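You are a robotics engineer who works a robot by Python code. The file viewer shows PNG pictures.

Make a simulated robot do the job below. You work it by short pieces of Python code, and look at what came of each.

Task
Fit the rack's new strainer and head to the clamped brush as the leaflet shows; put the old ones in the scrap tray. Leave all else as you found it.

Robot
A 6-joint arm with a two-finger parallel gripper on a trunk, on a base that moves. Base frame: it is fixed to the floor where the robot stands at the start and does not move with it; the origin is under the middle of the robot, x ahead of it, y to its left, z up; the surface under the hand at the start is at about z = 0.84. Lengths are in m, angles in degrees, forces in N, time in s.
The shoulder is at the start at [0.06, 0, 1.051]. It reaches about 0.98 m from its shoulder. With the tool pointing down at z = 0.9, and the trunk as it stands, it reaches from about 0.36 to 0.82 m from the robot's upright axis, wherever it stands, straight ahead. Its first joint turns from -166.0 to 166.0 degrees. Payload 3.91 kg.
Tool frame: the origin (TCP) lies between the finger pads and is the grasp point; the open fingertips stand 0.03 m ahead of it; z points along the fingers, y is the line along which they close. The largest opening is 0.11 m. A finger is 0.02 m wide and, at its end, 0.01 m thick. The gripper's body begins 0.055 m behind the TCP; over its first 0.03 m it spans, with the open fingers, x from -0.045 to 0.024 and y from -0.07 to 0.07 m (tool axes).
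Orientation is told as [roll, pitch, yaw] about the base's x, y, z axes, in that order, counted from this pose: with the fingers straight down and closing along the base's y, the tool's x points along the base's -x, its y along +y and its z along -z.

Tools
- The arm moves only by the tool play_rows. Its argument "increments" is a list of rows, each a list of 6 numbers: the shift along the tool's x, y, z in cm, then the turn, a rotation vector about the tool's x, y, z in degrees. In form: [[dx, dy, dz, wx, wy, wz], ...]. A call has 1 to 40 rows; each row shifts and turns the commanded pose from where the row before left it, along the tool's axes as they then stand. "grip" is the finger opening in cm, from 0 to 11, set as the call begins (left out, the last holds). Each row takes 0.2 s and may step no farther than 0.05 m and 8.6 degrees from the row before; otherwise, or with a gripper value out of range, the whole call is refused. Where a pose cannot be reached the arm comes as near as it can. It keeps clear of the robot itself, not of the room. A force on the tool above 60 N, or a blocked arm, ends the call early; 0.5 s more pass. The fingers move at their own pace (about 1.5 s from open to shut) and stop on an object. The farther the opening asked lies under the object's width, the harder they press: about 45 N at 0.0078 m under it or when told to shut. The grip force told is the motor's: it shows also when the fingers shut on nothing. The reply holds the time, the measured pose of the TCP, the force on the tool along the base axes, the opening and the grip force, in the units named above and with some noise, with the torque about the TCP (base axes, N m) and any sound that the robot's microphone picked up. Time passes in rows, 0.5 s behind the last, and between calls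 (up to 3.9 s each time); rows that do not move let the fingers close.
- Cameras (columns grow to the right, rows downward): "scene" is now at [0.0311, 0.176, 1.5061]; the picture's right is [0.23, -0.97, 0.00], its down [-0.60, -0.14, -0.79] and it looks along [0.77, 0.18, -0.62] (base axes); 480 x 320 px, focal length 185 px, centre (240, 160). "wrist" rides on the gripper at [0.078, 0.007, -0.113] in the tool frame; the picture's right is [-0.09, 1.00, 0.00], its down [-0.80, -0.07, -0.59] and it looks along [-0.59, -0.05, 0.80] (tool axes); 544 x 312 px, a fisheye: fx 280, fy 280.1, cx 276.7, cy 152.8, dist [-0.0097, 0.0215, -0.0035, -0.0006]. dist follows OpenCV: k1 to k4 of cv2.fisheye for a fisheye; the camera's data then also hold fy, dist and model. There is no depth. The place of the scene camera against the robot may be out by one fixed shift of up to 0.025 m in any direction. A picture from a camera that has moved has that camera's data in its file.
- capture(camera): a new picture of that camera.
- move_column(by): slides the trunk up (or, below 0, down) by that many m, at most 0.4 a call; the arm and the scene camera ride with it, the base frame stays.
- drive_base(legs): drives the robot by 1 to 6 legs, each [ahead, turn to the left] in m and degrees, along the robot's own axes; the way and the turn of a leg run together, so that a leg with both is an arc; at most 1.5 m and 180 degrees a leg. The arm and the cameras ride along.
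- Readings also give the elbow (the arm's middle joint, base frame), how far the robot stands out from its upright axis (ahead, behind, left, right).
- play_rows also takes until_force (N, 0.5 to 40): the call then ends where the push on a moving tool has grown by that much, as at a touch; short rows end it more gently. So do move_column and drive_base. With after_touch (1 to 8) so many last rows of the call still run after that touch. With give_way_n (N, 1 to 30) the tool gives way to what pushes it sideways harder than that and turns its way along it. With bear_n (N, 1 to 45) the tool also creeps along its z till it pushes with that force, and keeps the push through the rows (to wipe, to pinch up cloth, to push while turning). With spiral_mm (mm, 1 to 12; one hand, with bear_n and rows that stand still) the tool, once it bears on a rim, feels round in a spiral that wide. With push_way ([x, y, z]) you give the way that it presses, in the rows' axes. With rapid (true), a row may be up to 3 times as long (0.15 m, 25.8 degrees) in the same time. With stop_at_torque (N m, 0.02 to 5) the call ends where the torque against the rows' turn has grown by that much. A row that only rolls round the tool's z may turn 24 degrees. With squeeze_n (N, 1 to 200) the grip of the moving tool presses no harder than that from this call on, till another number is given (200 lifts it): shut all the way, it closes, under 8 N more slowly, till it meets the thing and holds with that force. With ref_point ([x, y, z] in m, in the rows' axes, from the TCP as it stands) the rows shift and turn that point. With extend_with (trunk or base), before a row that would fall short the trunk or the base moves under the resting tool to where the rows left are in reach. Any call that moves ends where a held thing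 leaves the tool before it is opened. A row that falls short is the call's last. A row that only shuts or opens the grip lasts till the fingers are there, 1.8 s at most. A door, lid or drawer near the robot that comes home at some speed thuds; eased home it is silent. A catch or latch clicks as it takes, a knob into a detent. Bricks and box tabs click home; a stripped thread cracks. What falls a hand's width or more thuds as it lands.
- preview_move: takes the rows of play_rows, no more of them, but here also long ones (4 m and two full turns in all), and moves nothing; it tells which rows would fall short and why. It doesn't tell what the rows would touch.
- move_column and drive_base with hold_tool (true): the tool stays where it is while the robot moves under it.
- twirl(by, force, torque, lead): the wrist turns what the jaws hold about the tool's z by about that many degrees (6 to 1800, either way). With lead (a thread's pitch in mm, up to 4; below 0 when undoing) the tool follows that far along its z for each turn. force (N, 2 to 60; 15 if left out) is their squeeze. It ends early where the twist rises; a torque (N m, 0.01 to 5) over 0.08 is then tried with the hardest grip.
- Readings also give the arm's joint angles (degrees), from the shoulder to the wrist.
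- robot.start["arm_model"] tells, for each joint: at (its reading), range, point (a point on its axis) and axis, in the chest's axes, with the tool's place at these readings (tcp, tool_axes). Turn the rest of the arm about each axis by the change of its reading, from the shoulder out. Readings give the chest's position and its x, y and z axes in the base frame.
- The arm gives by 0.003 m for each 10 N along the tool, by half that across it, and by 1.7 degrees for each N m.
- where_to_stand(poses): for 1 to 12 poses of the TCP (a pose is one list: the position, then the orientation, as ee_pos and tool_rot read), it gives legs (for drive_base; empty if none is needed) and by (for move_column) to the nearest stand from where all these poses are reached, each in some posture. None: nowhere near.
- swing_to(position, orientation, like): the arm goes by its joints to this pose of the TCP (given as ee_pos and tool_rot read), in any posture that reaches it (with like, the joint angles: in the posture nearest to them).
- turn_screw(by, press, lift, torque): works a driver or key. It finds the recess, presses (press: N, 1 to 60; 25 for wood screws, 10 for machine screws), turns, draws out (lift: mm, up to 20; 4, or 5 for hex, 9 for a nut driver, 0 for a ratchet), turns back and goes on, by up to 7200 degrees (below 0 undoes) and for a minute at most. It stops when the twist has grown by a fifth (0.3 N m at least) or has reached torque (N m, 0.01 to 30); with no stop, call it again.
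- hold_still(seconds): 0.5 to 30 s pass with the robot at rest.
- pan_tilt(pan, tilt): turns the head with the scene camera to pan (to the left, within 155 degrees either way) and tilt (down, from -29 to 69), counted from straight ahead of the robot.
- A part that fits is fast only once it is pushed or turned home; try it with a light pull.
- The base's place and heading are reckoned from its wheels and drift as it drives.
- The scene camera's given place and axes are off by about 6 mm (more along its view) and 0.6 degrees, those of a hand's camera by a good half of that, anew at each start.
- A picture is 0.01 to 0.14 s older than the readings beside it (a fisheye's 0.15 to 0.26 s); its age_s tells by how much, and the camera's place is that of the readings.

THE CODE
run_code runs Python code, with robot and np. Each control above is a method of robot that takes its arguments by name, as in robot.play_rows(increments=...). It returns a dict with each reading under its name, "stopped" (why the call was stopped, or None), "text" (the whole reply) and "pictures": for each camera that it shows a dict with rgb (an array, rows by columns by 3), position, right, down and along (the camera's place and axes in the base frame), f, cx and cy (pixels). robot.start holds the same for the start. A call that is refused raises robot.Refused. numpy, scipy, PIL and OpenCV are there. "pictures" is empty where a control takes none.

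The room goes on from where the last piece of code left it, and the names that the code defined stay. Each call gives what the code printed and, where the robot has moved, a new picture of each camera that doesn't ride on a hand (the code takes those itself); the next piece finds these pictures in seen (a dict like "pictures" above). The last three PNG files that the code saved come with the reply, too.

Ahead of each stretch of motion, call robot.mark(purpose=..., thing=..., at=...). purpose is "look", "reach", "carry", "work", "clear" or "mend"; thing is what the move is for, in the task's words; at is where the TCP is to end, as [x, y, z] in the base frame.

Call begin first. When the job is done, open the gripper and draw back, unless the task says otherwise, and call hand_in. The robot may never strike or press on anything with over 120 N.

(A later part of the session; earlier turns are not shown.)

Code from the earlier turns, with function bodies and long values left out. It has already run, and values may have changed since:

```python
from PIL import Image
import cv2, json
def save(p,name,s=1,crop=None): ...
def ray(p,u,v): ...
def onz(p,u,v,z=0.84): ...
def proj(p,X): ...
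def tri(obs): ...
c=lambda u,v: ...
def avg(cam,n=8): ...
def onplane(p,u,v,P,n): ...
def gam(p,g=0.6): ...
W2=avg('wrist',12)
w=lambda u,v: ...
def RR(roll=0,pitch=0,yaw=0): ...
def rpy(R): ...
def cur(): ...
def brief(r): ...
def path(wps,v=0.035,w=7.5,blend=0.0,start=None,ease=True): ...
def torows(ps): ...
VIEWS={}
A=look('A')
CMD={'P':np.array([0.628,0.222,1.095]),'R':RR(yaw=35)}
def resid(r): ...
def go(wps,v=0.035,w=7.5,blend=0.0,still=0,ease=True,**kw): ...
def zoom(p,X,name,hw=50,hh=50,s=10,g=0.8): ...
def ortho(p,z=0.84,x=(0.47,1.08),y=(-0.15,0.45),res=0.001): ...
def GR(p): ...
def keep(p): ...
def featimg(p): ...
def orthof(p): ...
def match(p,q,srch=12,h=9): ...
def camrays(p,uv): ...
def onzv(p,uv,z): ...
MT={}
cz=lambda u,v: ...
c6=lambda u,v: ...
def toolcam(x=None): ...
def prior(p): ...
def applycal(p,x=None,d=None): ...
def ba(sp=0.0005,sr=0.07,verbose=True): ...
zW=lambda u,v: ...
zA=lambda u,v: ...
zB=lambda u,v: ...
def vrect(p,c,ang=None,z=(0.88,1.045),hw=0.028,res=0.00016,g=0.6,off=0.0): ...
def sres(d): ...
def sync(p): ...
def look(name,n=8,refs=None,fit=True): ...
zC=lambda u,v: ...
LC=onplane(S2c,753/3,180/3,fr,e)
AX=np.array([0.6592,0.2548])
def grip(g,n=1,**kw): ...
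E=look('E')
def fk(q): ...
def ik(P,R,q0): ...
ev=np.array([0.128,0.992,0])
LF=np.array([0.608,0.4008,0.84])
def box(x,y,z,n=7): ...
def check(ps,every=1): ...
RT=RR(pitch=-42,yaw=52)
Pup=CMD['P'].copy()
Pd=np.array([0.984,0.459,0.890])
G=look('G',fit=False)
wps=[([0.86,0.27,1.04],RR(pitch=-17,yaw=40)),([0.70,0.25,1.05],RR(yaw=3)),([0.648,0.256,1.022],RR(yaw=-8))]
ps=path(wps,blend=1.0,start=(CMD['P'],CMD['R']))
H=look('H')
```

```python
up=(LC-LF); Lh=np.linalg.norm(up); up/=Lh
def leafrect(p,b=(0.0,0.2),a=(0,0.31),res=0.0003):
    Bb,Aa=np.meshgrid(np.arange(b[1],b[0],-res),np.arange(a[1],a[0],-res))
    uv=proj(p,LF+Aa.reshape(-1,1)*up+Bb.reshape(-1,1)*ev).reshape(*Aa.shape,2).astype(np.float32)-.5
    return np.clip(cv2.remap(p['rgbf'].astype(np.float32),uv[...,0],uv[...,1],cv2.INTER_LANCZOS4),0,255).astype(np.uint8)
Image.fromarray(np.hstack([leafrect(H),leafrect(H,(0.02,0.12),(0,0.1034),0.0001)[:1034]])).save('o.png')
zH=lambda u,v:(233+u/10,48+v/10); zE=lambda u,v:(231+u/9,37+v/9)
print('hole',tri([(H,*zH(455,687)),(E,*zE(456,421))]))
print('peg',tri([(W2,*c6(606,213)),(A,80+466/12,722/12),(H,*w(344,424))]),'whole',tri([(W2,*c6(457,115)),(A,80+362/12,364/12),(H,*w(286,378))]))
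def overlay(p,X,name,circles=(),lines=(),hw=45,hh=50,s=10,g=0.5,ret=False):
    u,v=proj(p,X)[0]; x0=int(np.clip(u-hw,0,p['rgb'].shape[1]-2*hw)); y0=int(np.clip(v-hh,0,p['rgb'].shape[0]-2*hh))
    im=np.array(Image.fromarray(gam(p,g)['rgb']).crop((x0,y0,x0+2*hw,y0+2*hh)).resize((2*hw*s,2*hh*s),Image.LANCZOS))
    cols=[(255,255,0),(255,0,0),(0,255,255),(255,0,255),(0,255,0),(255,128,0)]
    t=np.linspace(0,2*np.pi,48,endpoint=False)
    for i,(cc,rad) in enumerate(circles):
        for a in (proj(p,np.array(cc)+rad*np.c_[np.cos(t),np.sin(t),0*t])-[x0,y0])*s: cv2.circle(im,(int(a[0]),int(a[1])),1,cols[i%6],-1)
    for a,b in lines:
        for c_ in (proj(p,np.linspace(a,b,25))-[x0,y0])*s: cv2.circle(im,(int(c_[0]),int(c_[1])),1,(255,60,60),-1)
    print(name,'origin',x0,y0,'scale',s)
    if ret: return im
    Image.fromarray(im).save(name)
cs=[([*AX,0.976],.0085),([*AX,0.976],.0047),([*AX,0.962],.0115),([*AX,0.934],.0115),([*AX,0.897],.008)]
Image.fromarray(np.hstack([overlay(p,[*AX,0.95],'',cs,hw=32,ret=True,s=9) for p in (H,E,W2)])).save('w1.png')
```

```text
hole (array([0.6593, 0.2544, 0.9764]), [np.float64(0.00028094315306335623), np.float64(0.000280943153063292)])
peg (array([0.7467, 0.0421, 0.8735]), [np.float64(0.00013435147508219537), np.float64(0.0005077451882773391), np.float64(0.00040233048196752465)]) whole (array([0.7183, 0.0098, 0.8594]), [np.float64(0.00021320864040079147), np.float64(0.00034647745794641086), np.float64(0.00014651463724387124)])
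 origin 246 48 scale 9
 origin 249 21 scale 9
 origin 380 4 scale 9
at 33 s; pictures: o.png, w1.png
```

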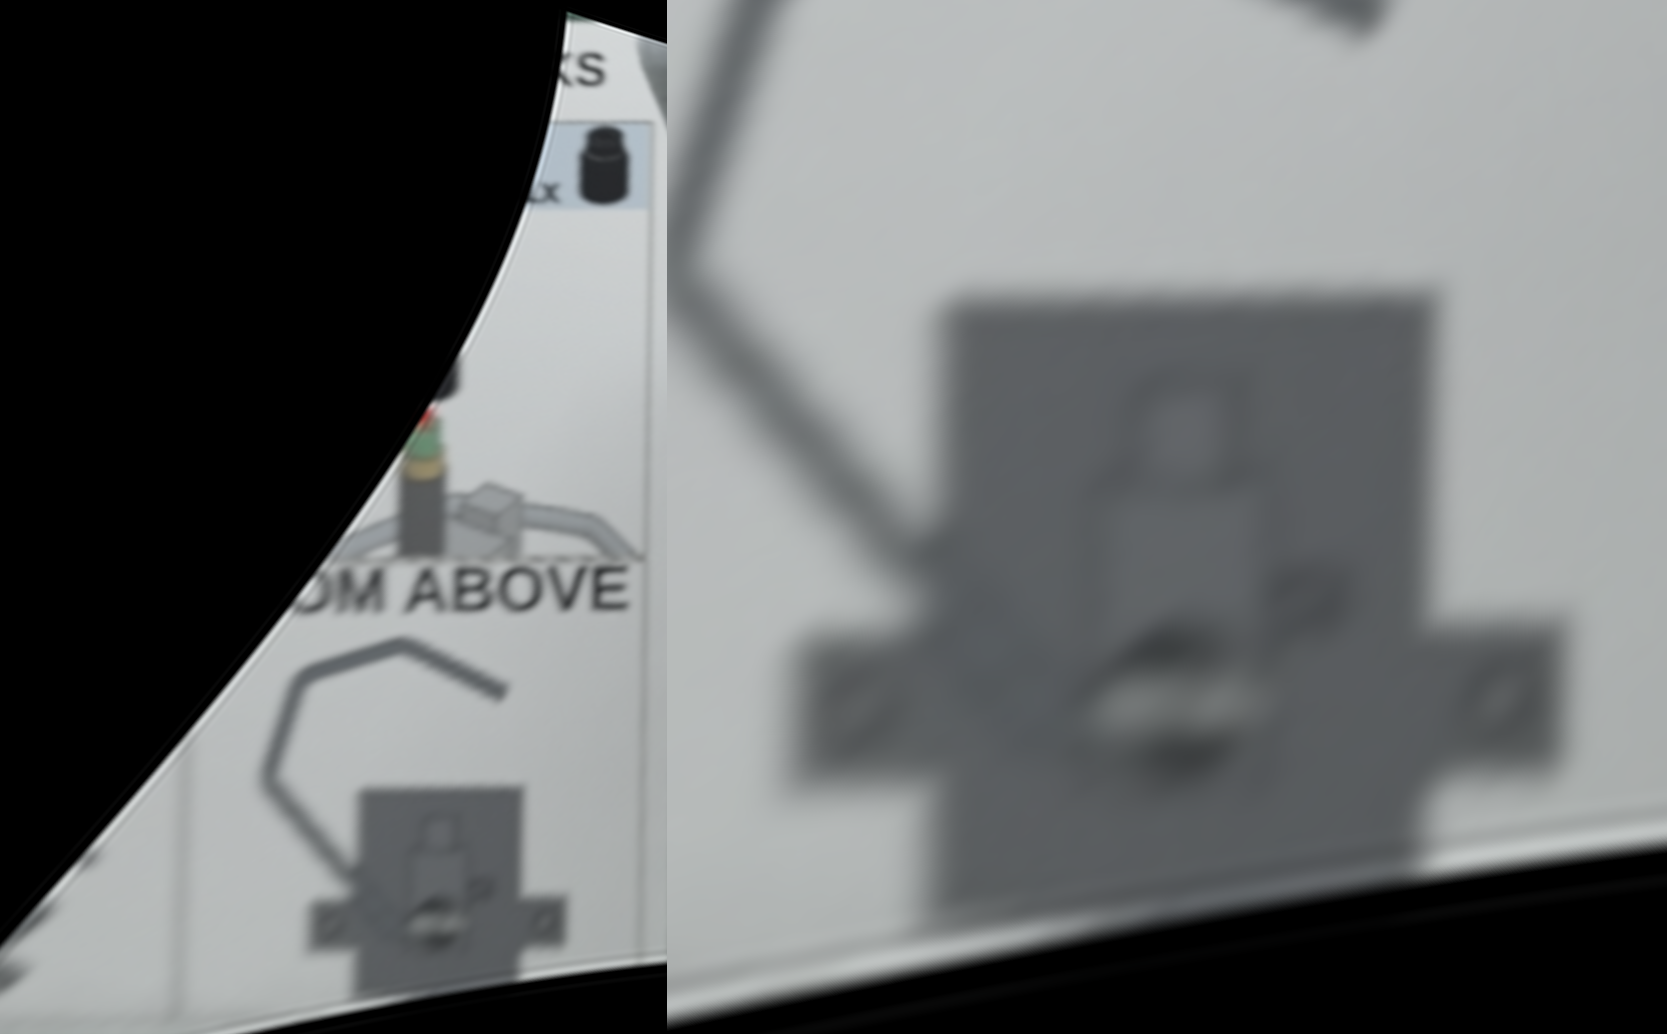

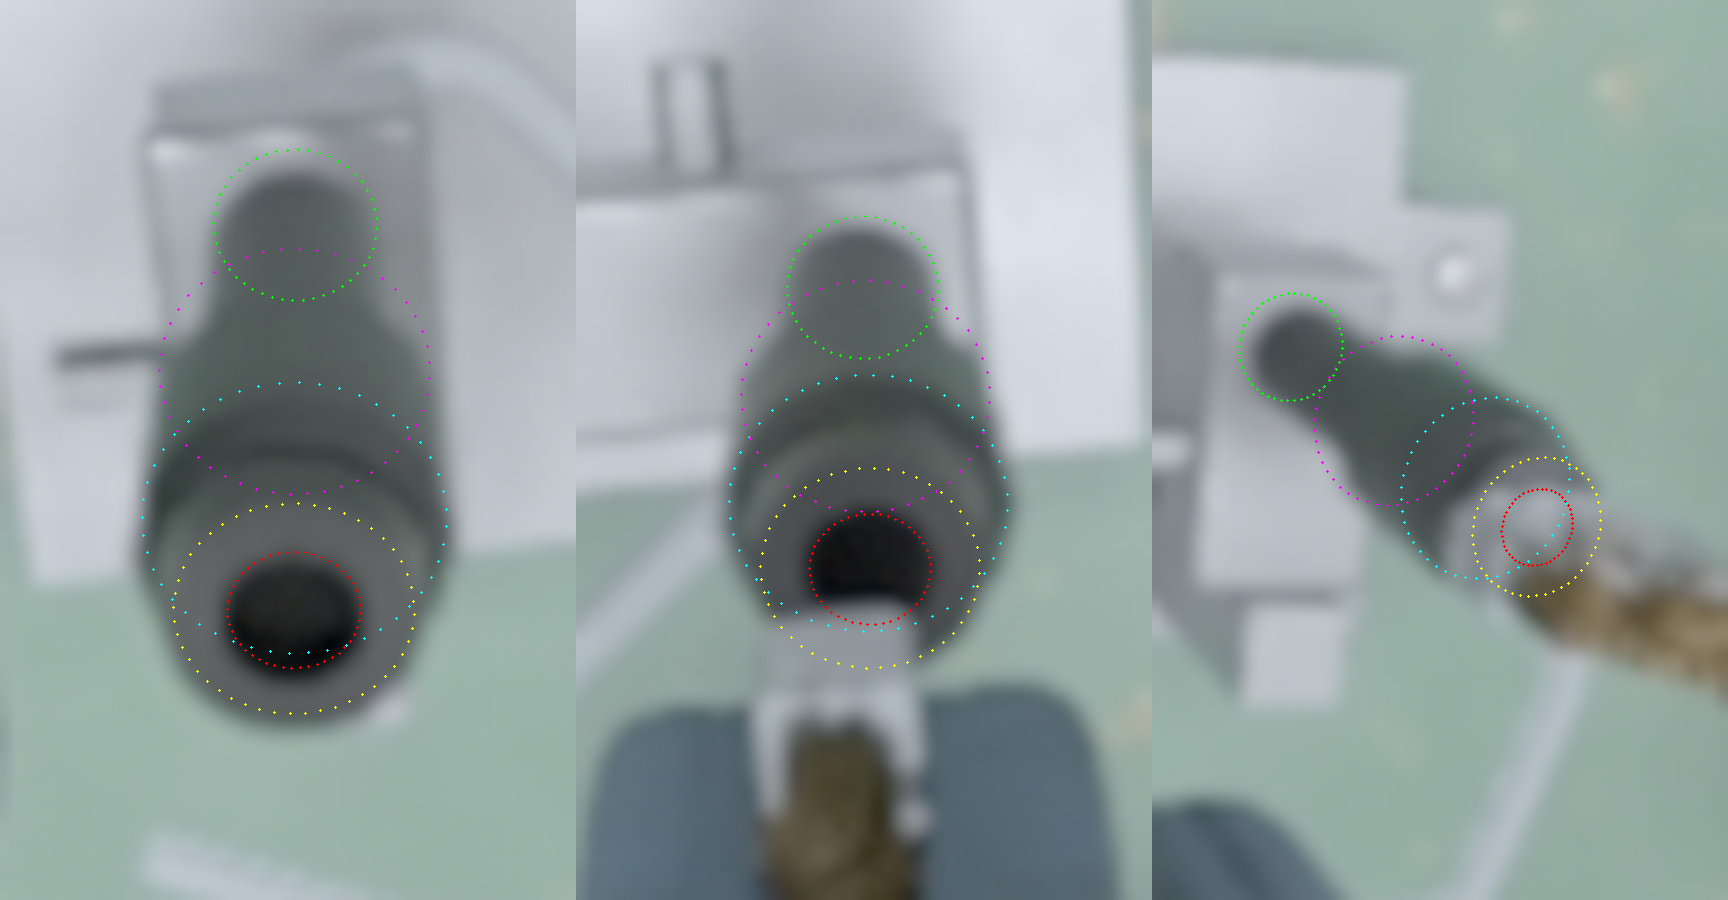

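```python
AX=np.array([0.6594,0.2545]); print(onz(H,*zH(455,687),0.9764))
sync(H)
r=go([([*AX,1.010],RR(yaw=-8)),([*AX,0.976],None)],v=0.015,blend=0.3)
r=grip(0,n=6,squeeze_n=15)
I=look('I'); overlay(I,[*AX,0.96],'w1.png',[([*AX,0.9764],.009),([*AX,0.9764],.0047),(I['tP']+I['tR'][:,2]*(I['tP'][2]-0.9764),.002)],s=9)
```

```text
[0.6595 0.2546 0.9764]
t: 34.8 | ee_pos: [0.6597, 0.2519, 0.9754] | tool_rot: [0.0, 0.1, -7.9] | wrist_force: [1.1, 0.5, -0.2] | torque: [-0.01, 0.04, 0.03] | gripper_width: 0.0395 | grip_force: 0.2 | joint angles: [-14.3, 11.9, 0.0, 127.0, 0.0, 41.1, 14.8] | joints allow a turn about the tool's z of: [150.0, -180.0] | stopped: None
   meas-cmd mm [ 0.3 -2.6 -0.6] deg [0.01 0.1  0.1 ]
t: 37.7 | ee_pos: [0.6591, 0.2557, 0.9756] | tool_rot: [0.2, 0.1, -8.0] | wrist_force: [1.9, 6.8, -0.1] | mean force: [0.7, 3.51, -0.06] | torque: [0.05, 0.03, -0.02] | gripper_width: 0.0246 | grip_force: 13.3 | joint angles: [-14.3, 12.0, 0.0, 127.0, 0.3, 41.0, 14.7] | joints allow a turn about the tool's z of: [150.0, -180.0] | stopped: None
   meas-cmd mm [-0.3  1.2 -0.4] deg [ 0.21  0.07 -0.  ]
{'H': 20, 'D': 2, 'A': 9}
t mm [-3.11 -1.33  3.93] +- [0.37 0.23 0.9 ] rot [0.432 0.008 0.204] +- [0.049 0.053 0.111] zt 0.8394 0.0012 fing [0.0093 0.0008 0.0297] rms mm 0.197
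I [0.6599 0.2548 0.9747] | tcp [-0.8  0.9  0.9] [0.01 0.   0.05] cam [-1.4  1.3  1.2] [-0.13 -0.05 -0.08] cmd [-0.5 -0.3  1.3] [-0.21 -0.07  0.05]
w1.png origin 234 76 scale 9
at 38 s; pictures: scene, w1.png
```

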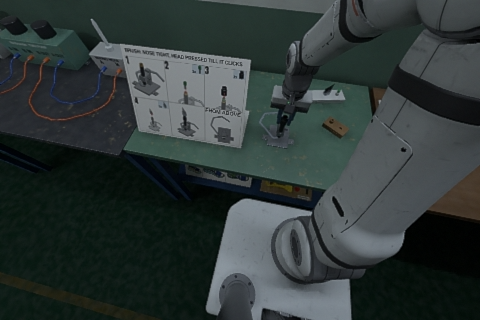

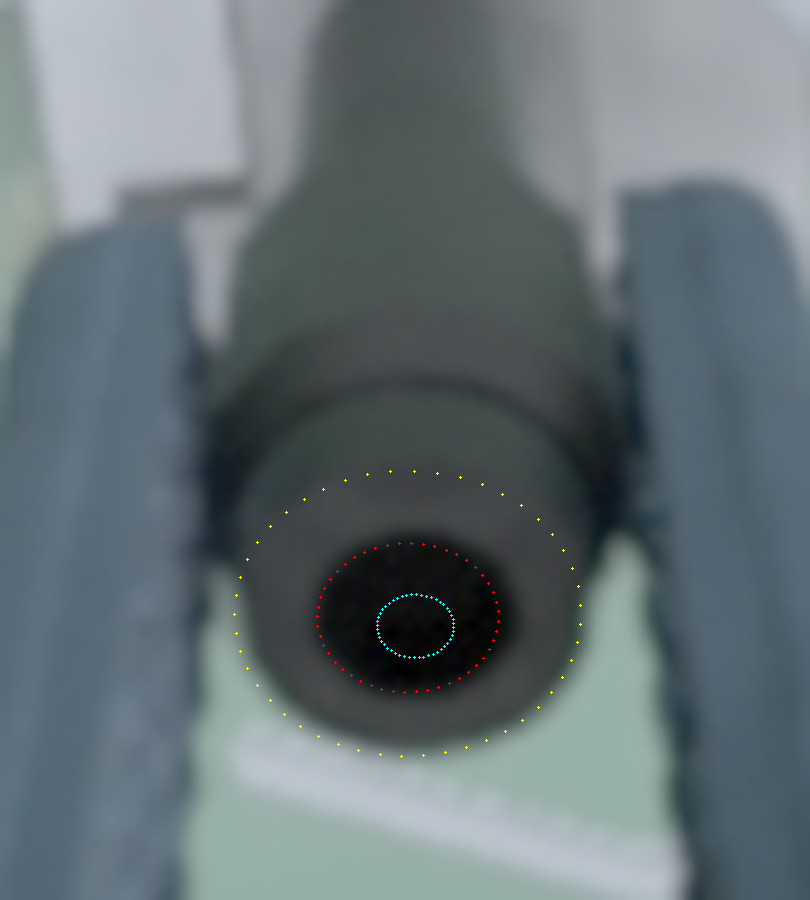

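```python
robot.mark(purpose='work',thing="the brush's nose",at=[*AX,0.985])
r=go([(CMD['P']+CMD['R']@[0.0001,0.0014,0],None)],still=3)
```

```text
t: 38.6 | ee_pos: [0.6591, 0.2557, 0.9756] | tool_rot: [0.2, 0.2, -8.0] | wrist_force: [-0.1, 3.9, -0.8] | mean force: [-0.12, 3.05, -0.17] | torque: [0.03, -0.02, -0.05] | gripper_width: 0.0245 | grip_force: 13.0 | joint angles: [-14.4, 12.1, 0.0, 126.9, 0.3, 41.1, 14.8] | joints allow a turn about the tool's z of: [150.0, -180.0] | stopped: None
   meas-cmd mm [-0.4 -0.2 -0.4] deg [ 0.23  0.17 -0.  ]
at 39 s; pictures: scene
```

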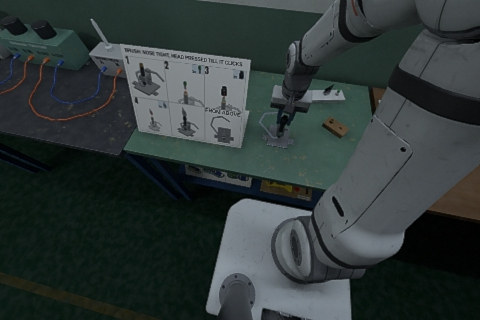

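```python
r=go([(CMD['P']+CMD['R']@[0,0.001,0],None)],still=2)
P_nose_cmd=CMD['P'].copy(); print(P_nose_cmd)
r=brief(robot.twirl(by=-1080,force=25,torque=0.8,lead=-1.5))
CMD['P'],CMD['R']=cur()
J=look('J',fit=False); save(J,'w0.png',2.5)
S3=avg('scene',6); save(gam(S3,0.7),'s1.png',14,(245,75,325,155))
```

```text
t: 39.8 | ee_pos: [0.6592, 0.2558, 0.9756] | tool_rot: [0.1, 0.2, -8.0] | wrist_force: [-1.6, 0.7, -2.5] | mean force: [-0.51, 0.1, -0.26] | torque: [-0.02, -0.02, 0.01] | gripper_width: 0.0245 | grip_force: 13.4 | joint angles: [-14.5, 12.1, 0.0, 126.9, 0.2, 41.1, 14.9] | joints allow a turn about the tool's z of: [150.0, -180.0] | stopped: None
   meas-cmd mm [-0.4 -1.1 -0.4] deg [ 0.13  0.18 -0.  ]
[0.6596 0.2569 0.976 ]
t: 84.5 | ee_pos: [0.6597, 0.2551, 0.9839] | tool_rot: [0.1, -0.5, -8.0] | wrist_force: [0.7, -0.6, 0.3] | torque: [0.0, 0.01, 0.0] | gripper_width: 0.0241 | grip_force: 21.3 | joint angles: [-14.6, 10.8, 0.0, 126.6, 0.0, 42.0, 15.2] | fingers rolled: -1080.0 | strokes: 8 | stopped: it has come off its thread and is still held | stopped: it has come off its thread and is still held
at 85 s; pictures: scene, w0.png, s1.png
```

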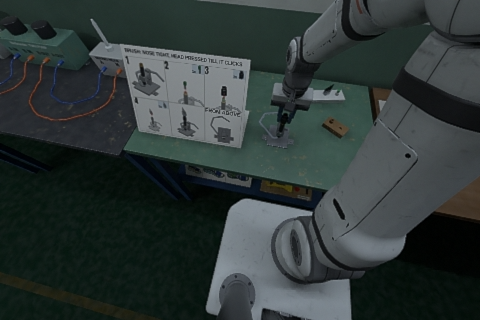

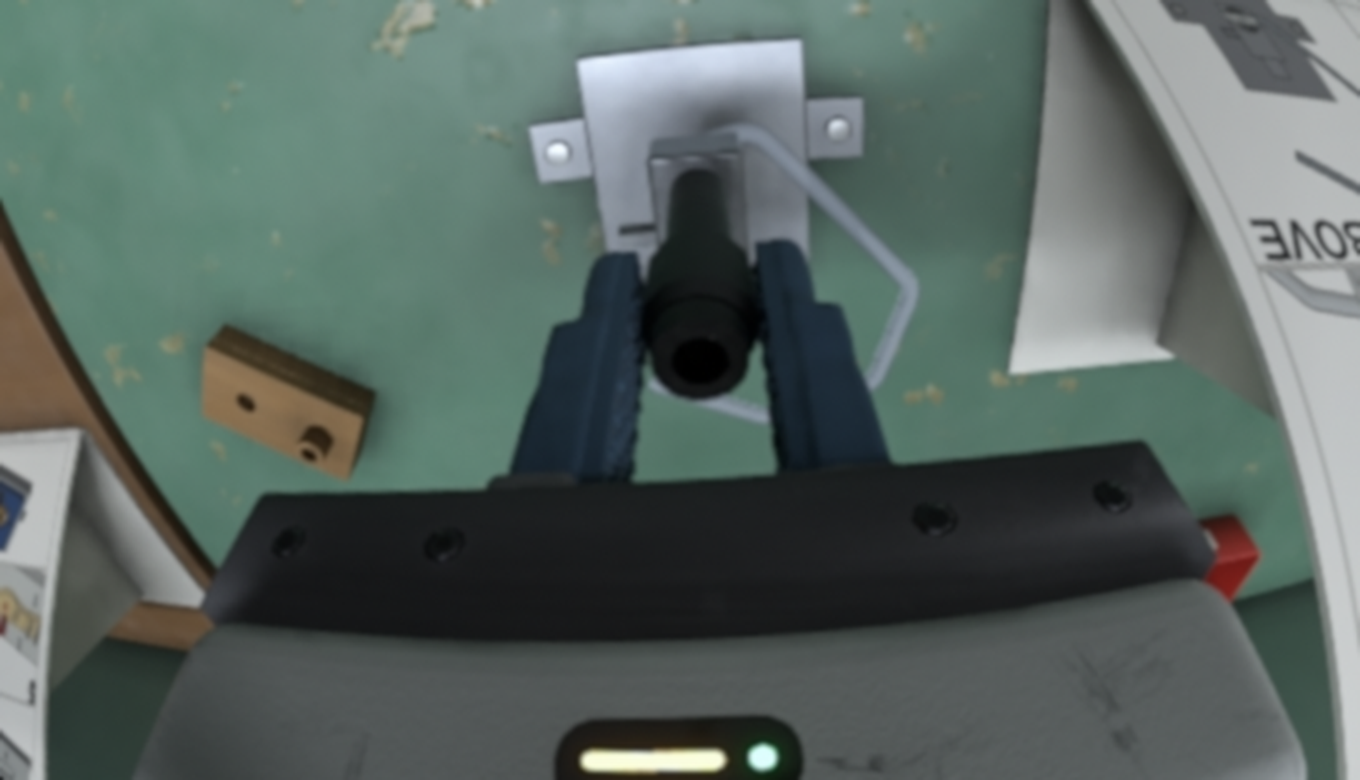

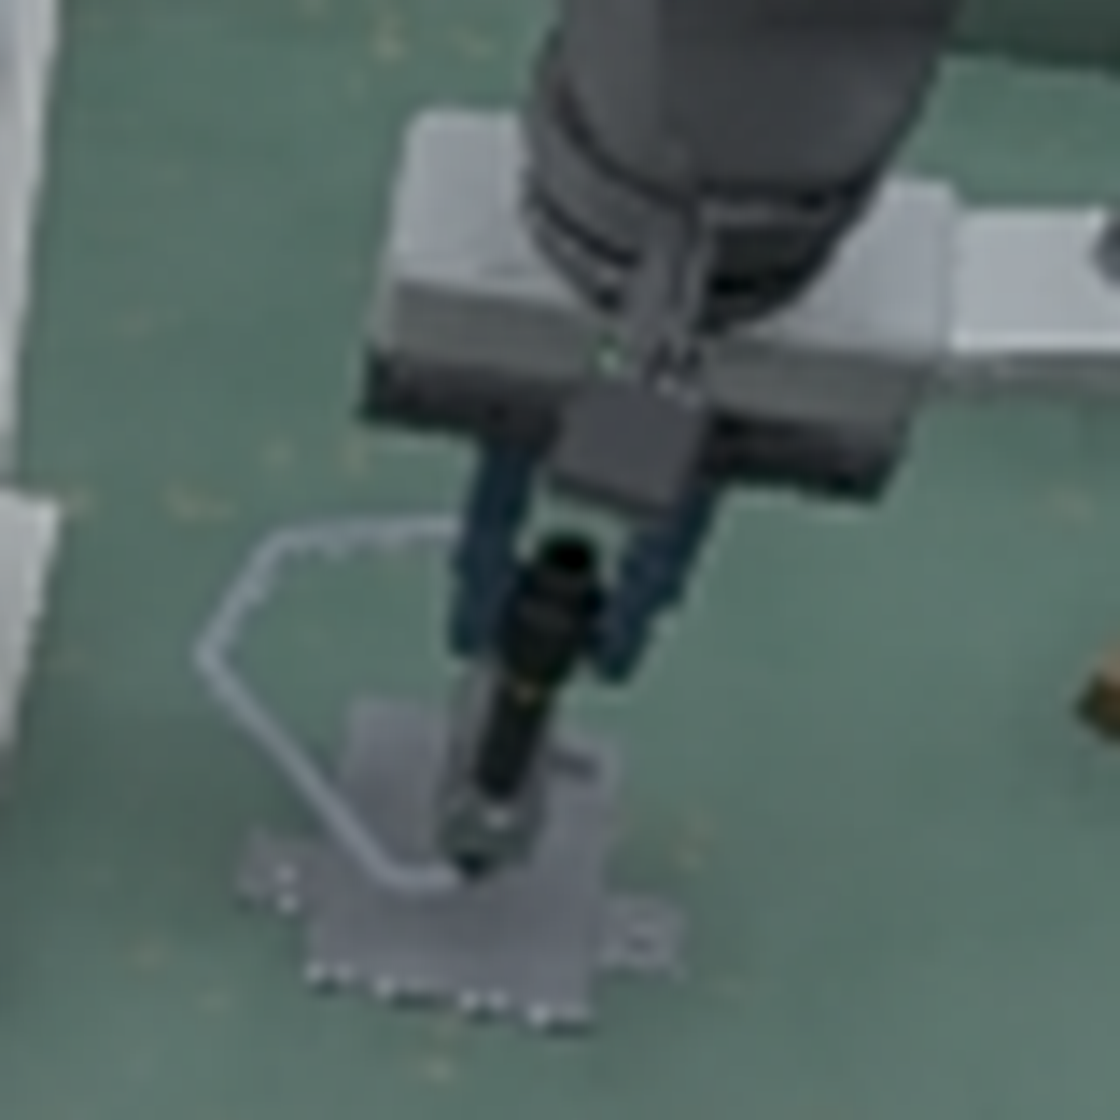

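```python
def intool(uv,z): return onz(toolcam(),*uv,z)
print('nose hole in tool, I',intool((234+413/9,76+615/9),-0.0008),'J',intool(w(700,359),-0.0008))
PEG=np.array([0.7467,0.0421,0.8735])
robot.mark(purpose='carry',thing="the brush's nose",at=[PEG[0],PEG[1],0.896])
r=go([([CMD['P'][0],CMD['P'][1],1.004],RR(yaw=-8)),([CMD['P'][0],CMD['P'][1],1.024],None)],v=0.005,until_force=8,ease=False)
K=look('K',fit=False); zoom(K,[*AX,0.98],'w1.png',45,55,9,0.5)
S3=avg('scene',6); save(gam(S3,0.7),'s1.png',14,(245,75,325,155))
```

```text
nose hole in tool, I [ 0.0001 -0.0001 -0.0008] J [ 0.0005 -0.     -0.0008]
t: 86.8 | ee_pos: [0.6595, 0.2544, 1.0259] | tool_rot: [0.0, -0.1, -8.1] | wrist_force: [0.2, -0.5, 0.0] | torque: [0.01, 0.02, 0.02] | gripper_width: 0.0245 | grip_force: 14.6 | joint angles: [-14.5, 7.0, 0.0, 123.7, 0.0, 49.2, 15.1] | joints allow a turn about the tool's z of: [150.0, -180.0] | stopped: None
   meas-cmd mm [-0.2 -0.7  1.9] deg [-0.01 -0.1  -0.1 ]
w1.png origin 235 45 scale 9
at 87 s; pictures: scene, w1.png, s1.png
```

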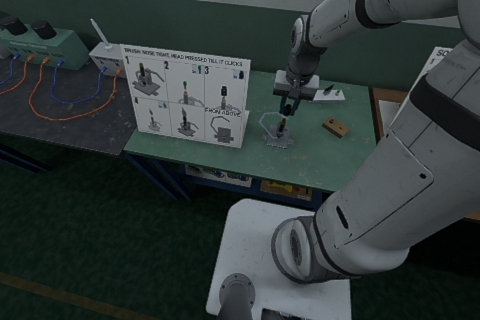

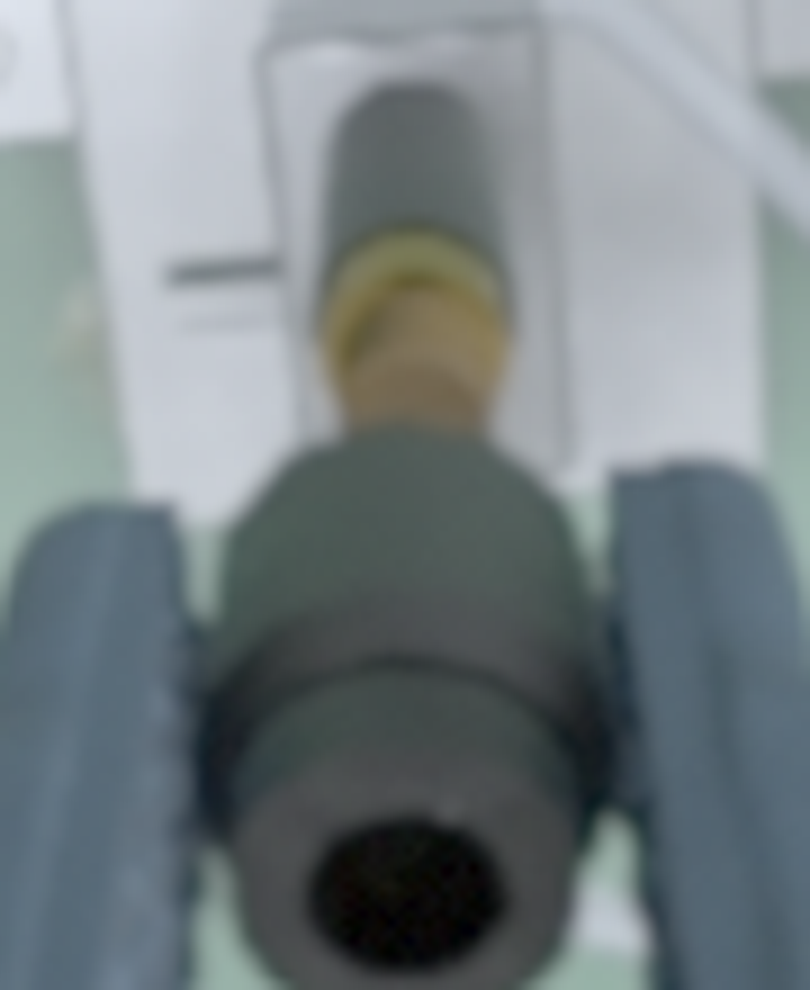

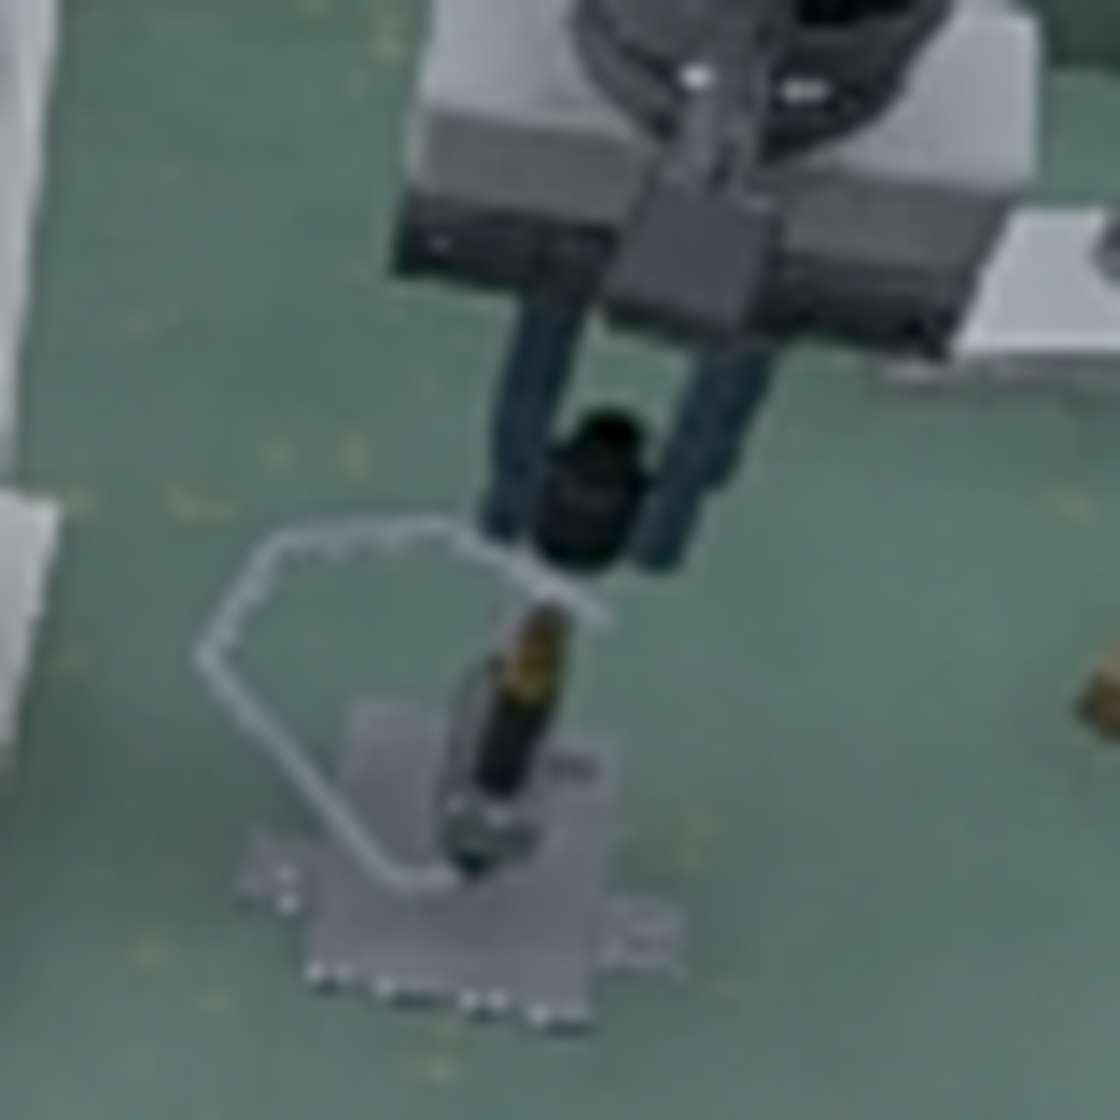

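```python
r=go([([0.68,0.20,1.025],None),([PEG[0],PEG[1],0.985],None),([PEG[0],PEG[1],0.953],None)],blend=0.7,still=2)
Lk=look('L',refs=['W2','A','H']); save(Lk,'w0.png',2.5)
overlay(Lk,PEG,'w1.png',[(PEG,.007),(PEG,.003),(PEG-[0,0,.014],.007)],s=9,g=0.7)
```

```text
t: 89.5 | ee_pos: [0.7468, 0.0421, 0.9551] | tool_rot: [0.0, -0.1, -8.0] | wrist_force: [0.0, 0.4, -0.3] | mean force: [0.04, -0.16, -0.27] | torque: [0.03, 0.0, 0.0] | gripper_width: 0.0245 | grip_force: 14.3 | joint angles: [11.5, 26.5, 0.0, 108.0, 0.1, 45.4, -11.0] | joints allow a turn about the tool's z of: [180.0, -160.0] | stopped: None
   meas-cmd mm [ 0.1 -0.   2.1] deg [-0.01 -0.1   0.  ]
{'W2': 9, 'H': 3, 'A': 11}
t mm [-3.14 -1.15  3.85] +- [0.32 0.2  0.85] rot [0.465 0.033 0.263] +- [0.044 0.049 0.093] zt 0.8395 0.0011 fing [0.0093 0.0009 0.0297] rms mm 0.198
L [0.746  0.0428 0.9547] | tcp [ 0.8 -0.7  0.4] [0.01 0.09 0.04] cam [-1.   0.   0.6] [ 0.05 -0.01 -0.02] cmd [ 0.7 -0.7 -1.7] [0.02 0.19 0.04]
w1.png origin 234 30 scale 9
at 90 s; pictures: scene, w0.png, w1.png
```

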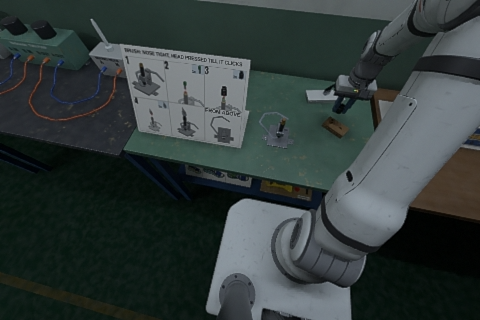

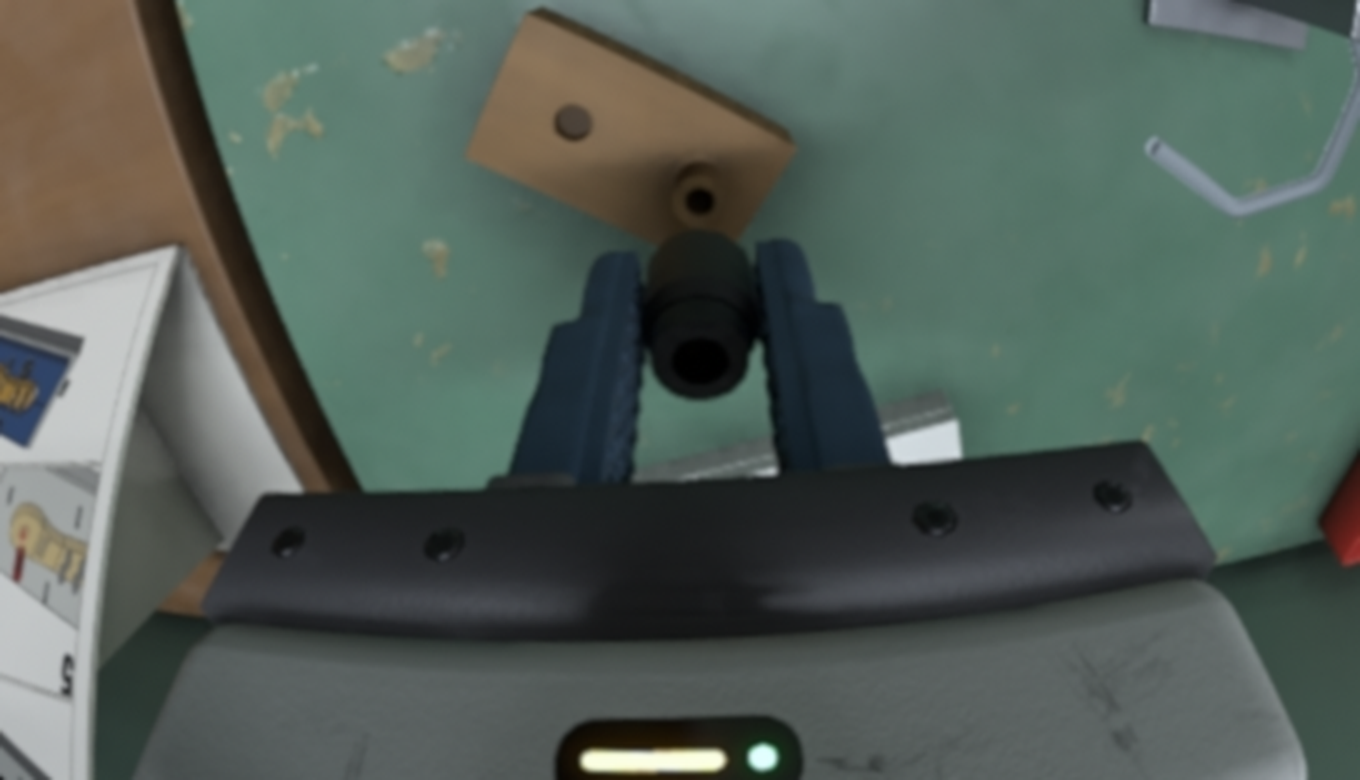

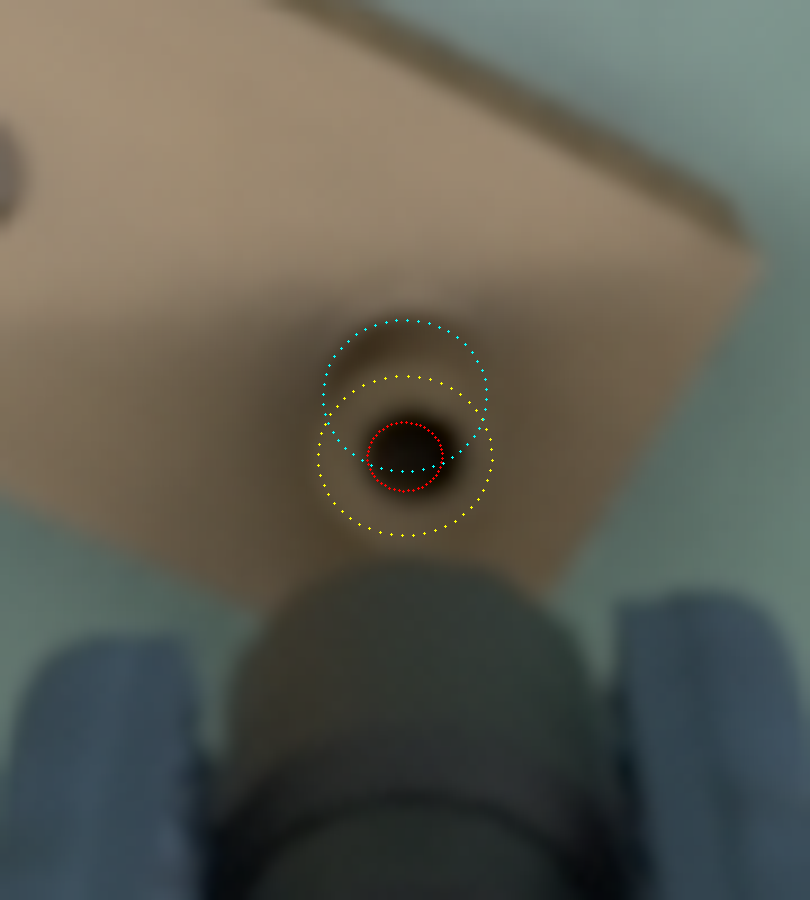

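```python
def blob(p,uv,rad=6,dark=True,ch=None):
    a=p['rgbf'].mean(2) if ch is None else ch(p['rgbf']); u,v=uv
    for i in range(5):
        V,U=np.mgrid[0:a.shape[0],0:a.shape[1]]+0.5; m=np.hypot(U-u,V-v)<rad
        b=-a if dark else a; lo,hi=np.percentile(b[m],10),b[m].max(); wt=np.clip((b-(lo+0.35*(hi-lo)))/(0.3*(hi-lo)),0,1)*m
        u,v=(U*wt).sum()/wt.sum(),(V*wt).sum()/wt.sum()
    return u,v
uv=blob(Lk,(234+410/9,30+457/9),8)
PEG,e=tri([(W2,*c6(606,213)),(A,80+466/12,722/12),(H,*w(344,424)),(Lk,*uv)]); print(PEG,e)
t=Lk['tR'].T@(onz(Lk,*uv,PEG[2])-Lk['tP']); print('peg in tool',t)
d=CMD['R']@np.r_[t[0]-0.0003,t[1],0]; Pp=CMD['P']+d
r=go([(Pp+[0,0,-0.037],None)],v=0.015)
r=go([(Pp+[0,0,-0.066],None)],v=0.0025,until_force=3,ease=False)
M=look('M',fit=False); save(M,'w0.png',2.5)
S3=avg('scene',6); save(gam(S3,0.7),'s1.png',14,(305,85,385,155))
```

```text
[0.7463 0.0427 0.874 ] [np.float64(0.0003128821351634385), np.float64(0.000396637262288099), np.float64(0.0004927348243385304), np.float64(0.0003331975390070124)]
peg in tool [-0.0002  0.0002  0.0806]
t: 90.6 | ee_pos: [0.7474, 0.0421, 0.9158] | tool_rot: [0.1, -0.1, -8.1] | wrist_force: [0.4, 0.0, -0.5] | torque: [0.0, 0.01, -0.02] | gripper_width: 0.0245 | grip_force: 14.6 | joint angles: [11.5, 30.1, 0.0, 109.1, 0.1, 40.7, -11.0] | joints allow a turn about the tool's z of: [180.0, -160.0] | stopped: None
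   meas-cmd mm [ 0.2 -0.1 -0.2] deg [ 0.09 -0.11 -0.1 ]
t: 92.3 | ee_pos: [0.7469, 0.0412, 0.9066] | tool_rot: [0.0, -0.1, -8.1] | wrist_force: [0.0, -0.5, 1.4] | torque: [0.01, -0.01, 0.02] | gripper_width: 0.0245 | grip_force: 14.1 | joint angles: [11.6, 31.2, 0.0, 109.4, 0.1, 39.3, -11.1] | joints allow a turn about the tool's z of: [180.0, -160.0] | stopped in row 6: the force on the tool changed by as much as was asked; the commanded pose now lies on the row's line, as far along as the tool got | stopped: stopped in row 6: the force on the tool changed by as much as was asked; the commanded pose now lies on the row's line, as far along as the tool got
   CMD reset to reading
at 92 s; pictures: scene, w0.png, s1.png
```

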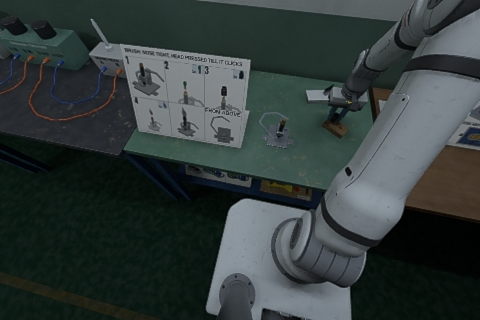

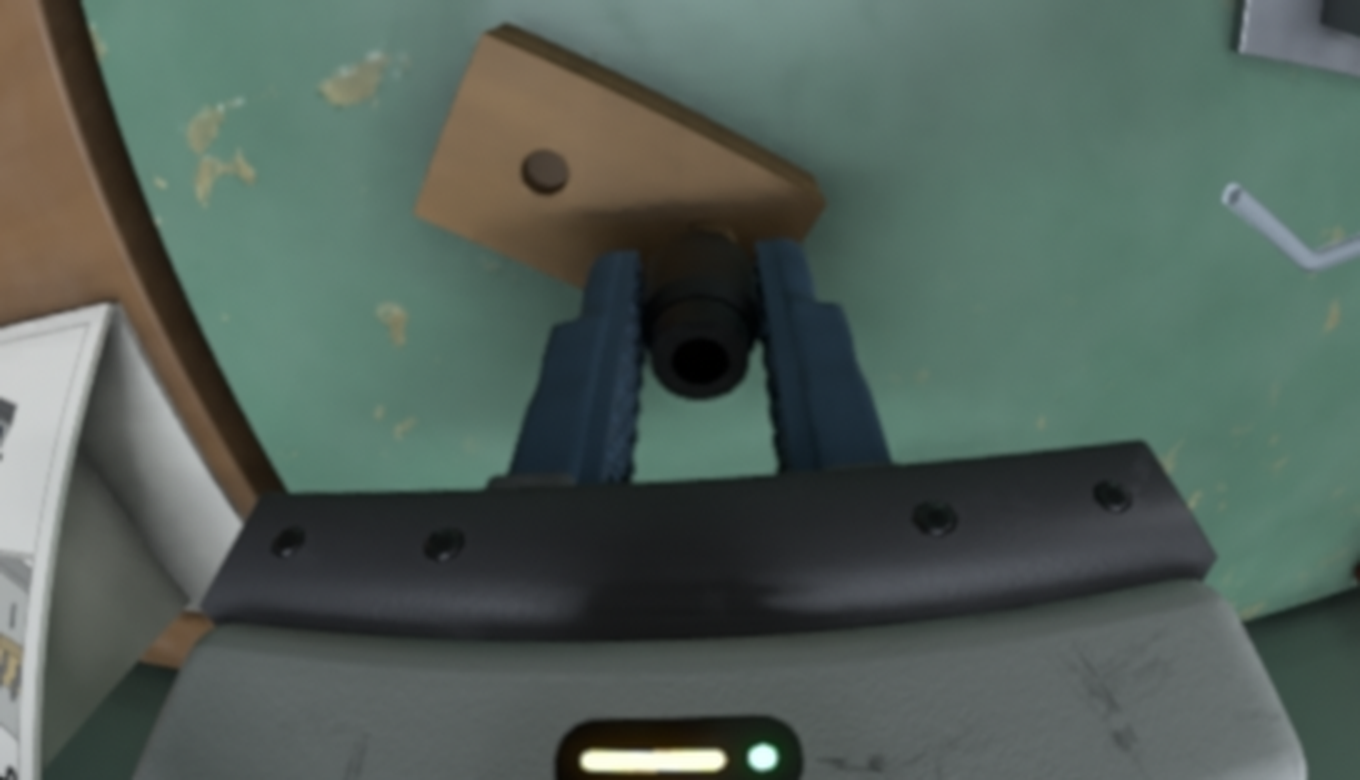

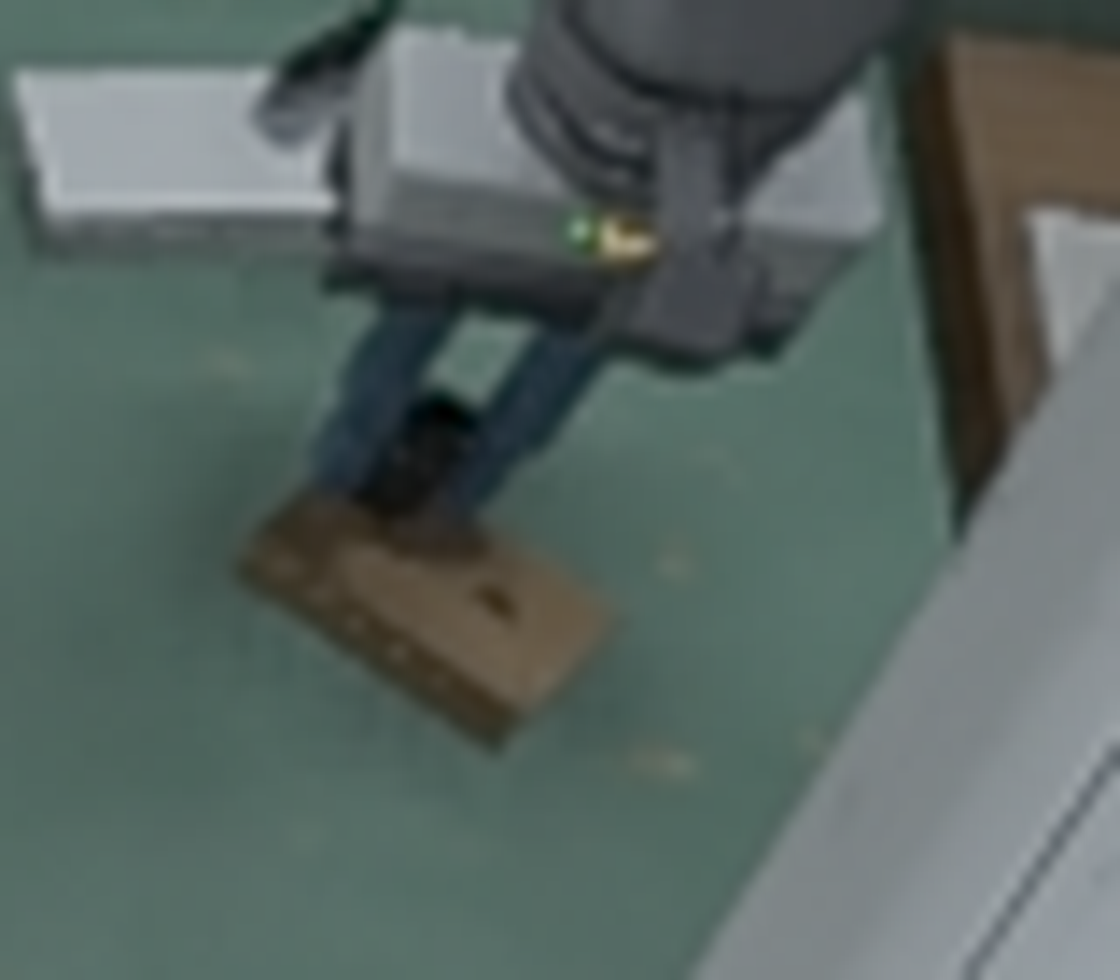

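```python
def go(wps,v=0.035,w=7.5,blend=0.0,still=0,ease=True,**kw):
    ps=path(wps,v,w,blend,start=(CMD['P'],CMD['R']),ease=ease)
    rows=torows(ps)+[[0]*6]*still
    while rows:
        r=brief(robot.play_rows(increments=rows[:40],**kw)); rows=rows[40:]
        if r['stopped']: break
    if r['stopped']:
        P=cur()[0]; best=None
        for a,b in zip(ps[:-1],ps[1:]):
            d=b[0]-a[0]; t=np.clip((P-a[0])@d/max(d@d,1e-12),0,1); Q=a[0]+t*d
            if best is None or np.linalg.norm(Q-P)<best[0]: best=(np.linalg.norm(Q-P),Q,b[1])
        CMD['P'],CMD['R']=best[1].copy(),best[2].copy()
    else: CMD['P'],CMD['R']=ps[-1][0].copy(),ps[-1][1].copy()
    resid(r); return r
CMD['P']=np.r_[Pp[:2],0.9066]; CMD['R']=RR(yaw=-8); M['cP'],M['cR']=CMD['P'].copy(),CMD['R'].copy()
for k in ('L','W2','A'): MT[k,'M']=match(VIEWS[k],M,srch=5); print(len(MT[k,'M']))
ba(verbose=2)
print('peg in tool M',M['tR'].T@(PEG-M['tP']))
hl=blob(Lk,w(574,122),11); hm=blob(M,w(545,171),13)
print('hole',onz(Lk,*hl,.8594),onz(M,*hm,.8594),tri([(Lk,*hl),(M,*hm),(W2,*c6(457,115)),(A,80+362/12,364/12),(H,*w(286,378))]))
T=lambda p,x:p['tP']+p['tR']@np.array(x)
Image.fromarray(np.hstack([overlay(p,T(p,[0,0,0.03]),'',[(T(p,[0,0,0.033]),.012),(T(p,[0,0,0]),.0047),(PEG-[0,0,.0146],.0072),(T(p,[0,0,0.012]),.012)],s=9,g=0.45,ret=True) for p in (Lk,M)])).save('w1.png')
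```

```text
15
5
7
t mm [-3.1  -1.17  3.87] +- [0.31 0.19 0.83] rot [0.464 0.019 0.25 ] +- [0.041 0.047 0.084] zt 0.8397 0.001 fing [0.0093 0.0009 0.0297] rms mm 0.199
L [0.746  0.0429 0.9547] | tcp [ 0.8 -0.8  0.4] [0.01 0.08 0.04] cam [-1.  -0.1  0.5] [ 0.05 -0.02 -0.01] cmd [ 0.7 -0.8 -1.7] [0.02 0.18 0.04]
M [0.747  0.0417 0.9071] | tcp [-0.1 -0.5 -0.5] [-0.    0.03 -0.  ] cam [0.3 0.7 0.7] [ 0.04  0.04 -0.06] cmd [ 0.3  0.5 -0.5] [0.01 0.13 0.1 ]
peg in tool M [0.0009 0.0008 0.033 ]
hole [0.7184 0.0103 0.8594] [0.7189 0.0097 0.8594] (array([0.7184, 0.01  , 0.8594]), [np.float64(0.00024020326993312365), np.float64(0.000571777680293871), np.float64(0.00019065368410109185), np.float64(0.0003240550245795484), np.float64(0.0003563028741540075)])
 origin 234 63 scale 9
 origin 234 63 scale 9
at 92 s; pictures: w1.png
```

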